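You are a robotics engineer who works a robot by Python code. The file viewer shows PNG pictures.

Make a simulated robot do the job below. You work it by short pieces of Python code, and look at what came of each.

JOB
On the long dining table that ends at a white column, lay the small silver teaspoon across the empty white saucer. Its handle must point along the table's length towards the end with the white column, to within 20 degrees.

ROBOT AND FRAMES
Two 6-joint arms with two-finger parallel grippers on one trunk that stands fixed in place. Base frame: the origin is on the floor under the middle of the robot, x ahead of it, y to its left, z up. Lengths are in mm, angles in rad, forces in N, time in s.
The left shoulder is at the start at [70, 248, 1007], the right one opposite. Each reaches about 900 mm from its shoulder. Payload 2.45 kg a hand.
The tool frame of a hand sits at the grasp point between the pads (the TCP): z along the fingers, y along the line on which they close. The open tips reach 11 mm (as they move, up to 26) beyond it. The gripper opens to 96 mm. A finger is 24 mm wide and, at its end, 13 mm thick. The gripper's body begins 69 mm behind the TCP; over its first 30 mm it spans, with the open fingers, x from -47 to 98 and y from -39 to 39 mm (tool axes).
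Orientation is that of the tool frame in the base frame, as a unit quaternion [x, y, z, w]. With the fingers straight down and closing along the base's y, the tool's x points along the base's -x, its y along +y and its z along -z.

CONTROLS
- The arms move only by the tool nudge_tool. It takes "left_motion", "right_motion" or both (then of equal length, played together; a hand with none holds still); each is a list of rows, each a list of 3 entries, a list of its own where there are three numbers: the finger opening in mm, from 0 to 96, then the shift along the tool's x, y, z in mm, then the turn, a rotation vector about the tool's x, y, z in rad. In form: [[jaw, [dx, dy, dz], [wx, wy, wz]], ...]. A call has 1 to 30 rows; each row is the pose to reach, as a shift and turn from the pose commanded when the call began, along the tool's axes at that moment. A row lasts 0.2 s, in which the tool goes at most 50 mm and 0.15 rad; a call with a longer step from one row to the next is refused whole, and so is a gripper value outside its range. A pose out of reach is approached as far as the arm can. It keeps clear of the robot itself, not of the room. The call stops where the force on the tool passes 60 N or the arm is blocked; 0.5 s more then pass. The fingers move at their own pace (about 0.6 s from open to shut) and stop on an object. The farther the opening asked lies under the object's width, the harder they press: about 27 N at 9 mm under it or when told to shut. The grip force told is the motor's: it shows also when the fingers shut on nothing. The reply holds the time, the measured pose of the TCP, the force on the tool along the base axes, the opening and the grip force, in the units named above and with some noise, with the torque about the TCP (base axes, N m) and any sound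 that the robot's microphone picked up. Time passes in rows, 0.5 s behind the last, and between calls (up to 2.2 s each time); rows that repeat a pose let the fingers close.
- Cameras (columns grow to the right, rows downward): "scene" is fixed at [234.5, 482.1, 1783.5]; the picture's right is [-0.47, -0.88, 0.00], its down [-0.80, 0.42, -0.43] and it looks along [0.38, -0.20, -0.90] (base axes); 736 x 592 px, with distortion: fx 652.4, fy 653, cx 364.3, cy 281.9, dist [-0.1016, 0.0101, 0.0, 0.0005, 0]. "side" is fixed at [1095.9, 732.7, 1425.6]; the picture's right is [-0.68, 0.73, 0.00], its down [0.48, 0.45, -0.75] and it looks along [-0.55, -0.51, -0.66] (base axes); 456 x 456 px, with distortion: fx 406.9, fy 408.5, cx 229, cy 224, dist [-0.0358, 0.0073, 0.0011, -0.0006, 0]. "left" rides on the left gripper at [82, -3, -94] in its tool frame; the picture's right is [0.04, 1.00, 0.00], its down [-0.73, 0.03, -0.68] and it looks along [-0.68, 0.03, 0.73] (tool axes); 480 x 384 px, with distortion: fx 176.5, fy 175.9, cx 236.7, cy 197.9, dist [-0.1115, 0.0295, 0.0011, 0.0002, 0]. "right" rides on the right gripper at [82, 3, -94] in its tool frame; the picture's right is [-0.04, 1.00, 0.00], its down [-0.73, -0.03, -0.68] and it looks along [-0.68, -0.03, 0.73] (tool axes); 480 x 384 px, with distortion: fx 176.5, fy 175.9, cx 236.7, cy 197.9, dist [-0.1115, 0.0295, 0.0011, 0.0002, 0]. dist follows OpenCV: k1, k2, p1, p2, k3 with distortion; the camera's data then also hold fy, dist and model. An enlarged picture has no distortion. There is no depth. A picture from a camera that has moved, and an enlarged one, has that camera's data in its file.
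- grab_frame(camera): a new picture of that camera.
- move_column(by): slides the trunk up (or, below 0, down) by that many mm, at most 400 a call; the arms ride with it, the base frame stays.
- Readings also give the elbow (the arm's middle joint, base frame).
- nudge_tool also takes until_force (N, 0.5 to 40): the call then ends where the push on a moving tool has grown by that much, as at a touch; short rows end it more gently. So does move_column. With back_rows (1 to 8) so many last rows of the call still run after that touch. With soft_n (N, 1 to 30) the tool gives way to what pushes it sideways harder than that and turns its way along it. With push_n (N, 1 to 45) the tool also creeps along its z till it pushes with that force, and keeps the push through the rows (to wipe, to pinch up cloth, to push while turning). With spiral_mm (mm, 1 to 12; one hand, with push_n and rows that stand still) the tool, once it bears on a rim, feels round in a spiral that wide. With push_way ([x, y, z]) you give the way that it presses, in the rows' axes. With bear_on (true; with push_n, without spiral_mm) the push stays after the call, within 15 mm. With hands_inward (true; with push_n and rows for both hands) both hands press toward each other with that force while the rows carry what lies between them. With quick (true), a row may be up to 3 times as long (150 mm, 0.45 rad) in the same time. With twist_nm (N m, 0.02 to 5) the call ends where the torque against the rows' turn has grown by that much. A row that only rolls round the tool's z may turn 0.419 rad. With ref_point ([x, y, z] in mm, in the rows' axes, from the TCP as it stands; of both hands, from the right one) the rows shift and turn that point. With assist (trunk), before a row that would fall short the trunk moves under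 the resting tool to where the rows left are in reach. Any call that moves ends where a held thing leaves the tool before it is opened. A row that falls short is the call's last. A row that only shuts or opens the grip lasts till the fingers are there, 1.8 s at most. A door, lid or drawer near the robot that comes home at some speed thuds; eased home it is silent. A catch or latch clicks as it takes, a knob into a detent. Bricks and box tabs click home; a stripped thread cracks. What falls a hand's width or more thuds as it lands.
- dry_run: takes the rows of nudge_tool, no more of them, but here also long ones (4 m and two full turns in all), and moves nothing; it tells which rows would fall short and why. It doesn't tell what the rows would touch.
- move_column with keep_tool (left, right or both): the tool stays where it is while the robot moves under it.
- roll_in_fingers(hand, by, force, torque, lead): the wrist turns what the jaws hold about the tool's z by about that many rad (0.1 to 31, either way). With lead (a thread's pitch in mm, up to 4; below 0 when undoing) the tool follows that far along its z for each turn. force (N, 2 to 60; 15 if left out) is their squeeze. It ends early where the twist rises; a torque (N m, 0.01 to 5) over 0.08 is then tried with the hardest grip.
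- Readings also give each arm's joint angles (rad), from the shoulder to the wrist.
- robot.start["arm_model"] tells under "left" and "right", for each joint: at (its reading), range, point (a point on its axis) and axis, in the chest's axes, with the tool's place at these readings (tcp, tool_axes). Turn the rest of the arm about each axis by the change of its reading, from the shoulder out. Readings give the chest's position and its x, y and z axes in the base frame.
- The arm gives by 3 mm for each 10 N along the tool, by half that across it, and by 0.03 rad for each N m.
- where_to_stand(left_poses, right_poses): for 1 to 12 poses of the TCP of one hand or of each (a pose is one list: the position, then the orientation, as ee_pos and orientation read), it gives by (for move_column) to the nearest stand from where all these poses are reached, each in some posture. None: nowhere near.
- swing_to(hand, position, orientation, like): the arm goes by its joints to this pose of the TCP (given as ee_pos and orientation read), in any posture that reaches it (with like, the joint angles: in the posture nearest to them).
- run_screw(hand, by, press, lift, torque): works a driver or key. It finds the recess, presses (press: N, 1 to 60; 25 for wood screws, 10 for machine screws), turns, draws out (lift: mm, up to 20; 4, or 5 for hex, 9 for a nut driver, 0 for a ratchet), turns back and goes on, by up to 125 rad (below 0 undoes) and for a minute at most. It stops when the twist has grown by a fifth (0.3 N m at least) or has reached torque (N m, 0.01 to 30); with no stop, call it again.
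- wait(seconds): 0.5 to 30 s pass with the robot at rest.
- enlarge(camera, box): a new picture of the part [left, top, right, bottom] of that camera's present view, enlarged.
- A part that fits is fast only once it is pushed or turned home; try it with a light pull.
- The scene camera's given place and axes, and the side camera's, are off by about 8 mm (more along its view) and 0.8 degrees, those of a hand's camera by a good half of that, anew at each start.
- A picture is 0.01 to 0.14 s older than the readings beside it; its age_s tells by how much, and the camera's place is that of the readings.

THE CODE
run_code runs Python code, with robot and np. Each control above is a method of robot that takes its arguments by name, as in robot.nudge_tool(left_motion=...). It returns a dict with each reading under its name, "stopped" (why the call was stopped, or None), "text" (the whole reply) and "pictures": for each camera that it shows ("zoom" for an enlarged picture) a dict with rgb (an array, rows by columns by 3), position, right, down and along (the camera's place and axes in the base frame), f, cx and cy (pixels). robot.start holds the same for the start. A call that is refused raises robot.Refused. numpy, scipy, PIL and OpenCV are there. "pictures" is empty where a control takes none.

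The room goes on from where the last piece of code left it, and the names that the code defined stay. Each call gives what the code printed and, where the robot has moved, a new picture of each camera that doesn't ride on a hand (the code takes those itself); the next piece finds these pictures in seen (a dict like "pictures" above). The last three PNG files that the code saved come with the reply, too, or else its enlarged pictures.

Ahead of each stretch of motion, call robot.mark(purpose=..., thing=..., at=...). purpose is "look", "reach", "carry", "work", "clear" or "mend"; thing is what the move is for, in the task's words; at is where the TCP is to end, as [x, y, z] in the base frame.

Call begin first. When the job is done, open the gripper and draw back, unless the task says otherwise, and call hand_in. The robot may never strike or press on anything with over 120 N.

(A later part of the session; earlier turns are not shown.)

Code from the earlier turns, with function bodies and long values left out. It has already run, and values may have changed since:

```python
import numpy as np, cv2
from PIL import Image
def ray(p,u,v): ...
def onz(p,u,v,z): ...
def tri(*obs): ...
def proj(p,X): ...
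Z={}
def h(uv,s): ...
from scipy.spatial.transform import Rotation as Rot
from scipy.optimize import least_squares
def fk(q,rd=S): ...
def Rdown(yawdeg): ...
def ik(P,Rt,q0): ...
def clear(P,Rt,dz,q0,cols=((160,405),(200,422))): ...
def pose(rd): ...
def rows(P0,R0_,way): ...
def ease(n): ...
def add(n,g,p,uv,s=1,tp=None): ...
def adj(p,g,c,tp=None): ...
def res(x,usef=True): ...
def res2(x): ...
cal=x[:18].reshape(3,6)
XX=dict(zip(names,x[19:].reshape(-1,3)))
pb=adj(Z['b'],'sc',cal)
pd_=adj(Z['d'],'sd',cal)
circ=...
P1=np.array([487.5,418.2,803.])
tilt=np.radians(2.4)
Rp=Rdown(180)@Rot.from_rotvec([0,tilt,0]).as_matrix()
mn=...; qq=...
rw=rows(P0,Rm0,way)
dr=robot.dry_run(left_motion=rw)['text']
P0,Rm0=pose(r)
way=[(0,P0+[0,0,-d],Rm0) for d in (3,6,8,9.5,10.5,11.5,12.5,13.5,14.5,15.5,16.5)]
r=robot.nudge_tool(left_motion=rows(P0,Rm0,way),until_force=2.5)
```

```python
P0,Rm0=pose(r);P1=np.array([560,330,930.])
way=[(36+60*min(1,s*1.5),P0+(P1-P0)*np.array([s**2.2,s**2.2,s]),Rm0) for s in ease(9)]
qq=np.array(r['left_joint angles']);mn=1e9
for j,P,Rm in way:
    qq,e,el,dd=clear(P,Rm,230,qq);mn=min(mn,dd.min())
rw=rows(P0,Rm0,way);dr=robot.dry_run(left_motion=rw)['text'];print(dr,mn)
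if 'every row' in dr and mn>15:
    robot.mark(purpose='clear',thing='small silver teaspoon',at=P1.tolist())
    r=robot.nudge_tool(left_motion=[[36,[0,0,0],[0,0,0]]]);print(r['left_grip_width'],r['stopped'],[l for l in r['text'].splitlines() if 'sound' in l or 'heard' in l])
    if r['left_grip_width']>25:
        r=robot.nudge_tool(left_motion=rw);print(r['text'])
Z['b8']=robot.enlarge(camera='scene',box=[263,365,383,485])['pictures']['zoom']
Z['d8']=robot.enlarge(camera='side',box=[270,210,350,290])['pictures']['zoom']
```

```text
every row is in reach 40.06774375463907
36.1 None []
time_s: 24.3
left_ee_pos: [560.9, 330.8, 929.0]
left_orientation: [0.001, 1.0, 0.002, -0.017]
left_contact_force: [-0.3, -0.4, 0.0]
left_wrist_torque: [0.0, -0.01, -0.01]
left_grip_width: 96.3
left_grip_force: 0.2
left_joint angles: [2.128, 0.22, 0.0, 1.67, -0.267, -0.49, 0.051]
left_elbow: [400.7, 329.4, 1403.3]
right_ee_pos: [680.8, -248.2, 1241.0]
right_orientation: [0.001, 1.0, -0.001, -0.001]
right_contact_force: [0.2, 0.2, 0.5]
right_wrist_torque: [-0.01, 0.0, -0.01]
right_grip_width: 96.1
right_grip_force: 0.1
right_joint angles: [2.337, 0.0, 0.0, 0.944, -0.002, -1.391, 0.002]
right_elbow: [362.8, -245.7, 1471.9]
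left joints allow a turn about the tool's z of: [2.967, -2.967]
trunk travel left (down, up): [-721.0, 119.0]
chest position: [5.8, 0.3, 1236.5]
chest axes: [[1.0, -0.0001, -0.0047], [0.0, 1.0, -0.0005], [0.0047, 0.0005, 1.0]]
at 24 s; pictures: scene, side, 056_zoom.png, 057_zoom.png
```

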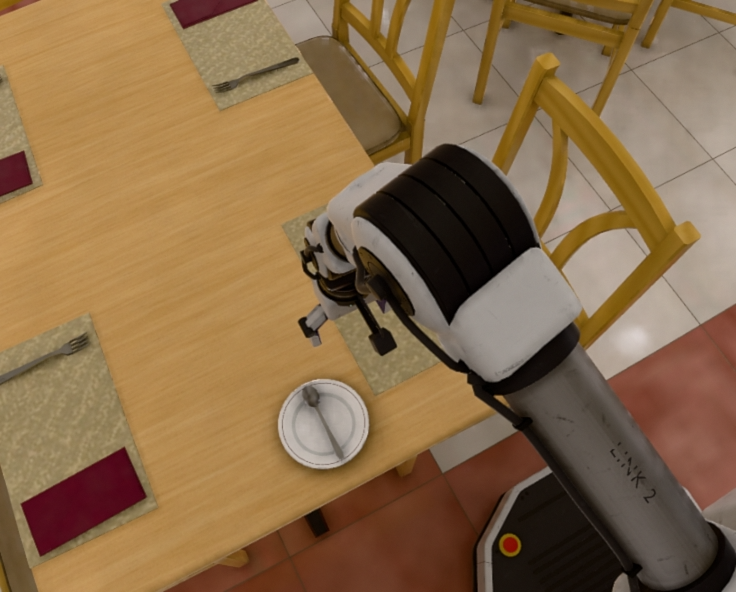

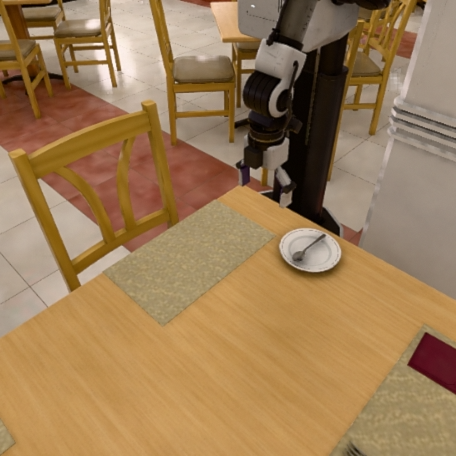

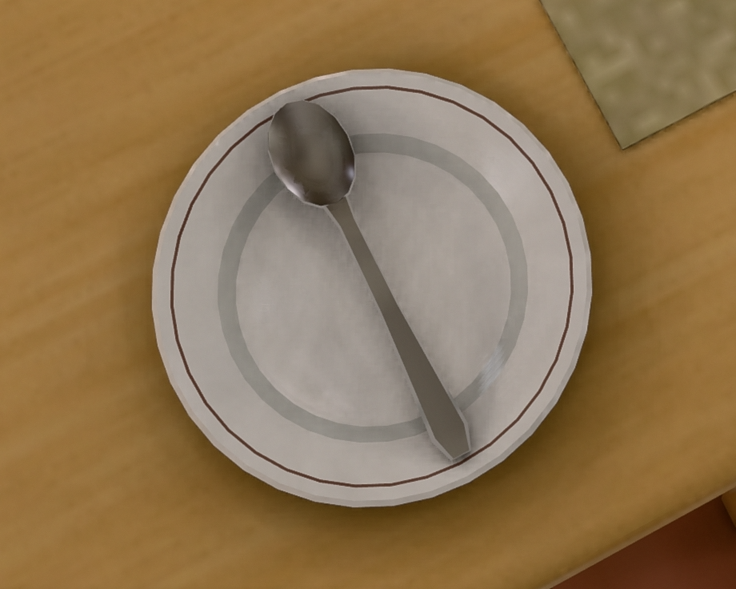

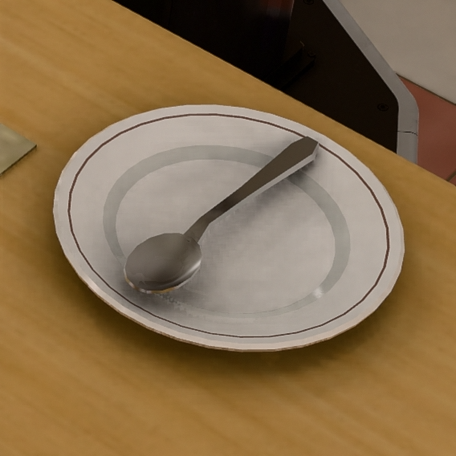

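```python
b8=adj(Z['b8'],'sc',cal);d8=adj(Z['d8'],'sd',cal)
he=tri((b8,461,456),(d8,312,139));tp=tri((b8,290,102),(d8,134,287));print(he,tp)
d=he[0]-tp[0];e=XX['matG']-XX['matF']
print('handle',np.degrees(np.arctan2(d[1],d[0]))%360,'table',np.degrees(np.arctan2(e[1],e[0]))%360,'mid',(he[0]+tp[0])/2)
Z['b9']=robot.enlarge(camera='scene',box=[263,365,383,485])['pictures']['zoom']
print(np.abs(Z['b9']['rgb'].astype(int)-Z['b8']['rgb']).mean())
```

```text
(array([423.4, 417.8, 767.7]), [0.7, 0.7]) (array([549.3, 416.4, 773.4]), [0.1, 0.1])
handle 179.36305790379143 table 179.58465703818007 mid [486.3 417.1 770.6]
0.7968146391575011
at 24 s; pictures: 059_zoom.png
```

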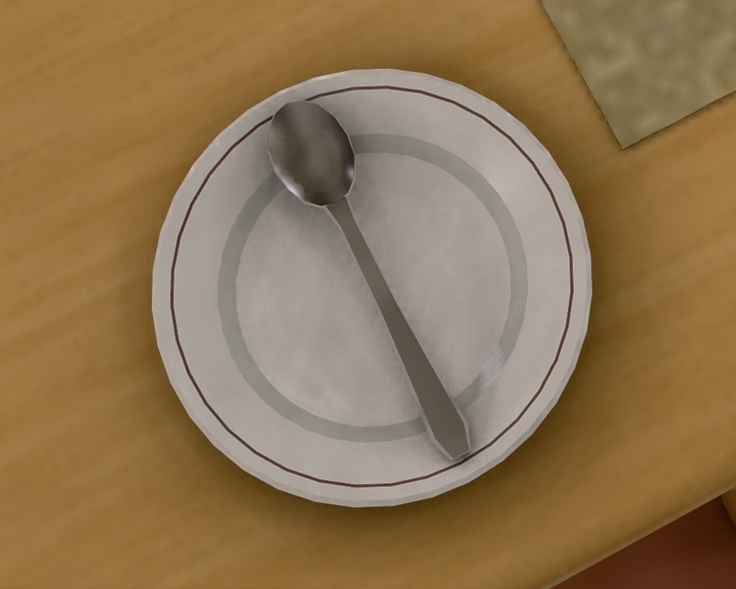

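Request:
hand_in()

```text
Handed in.
```

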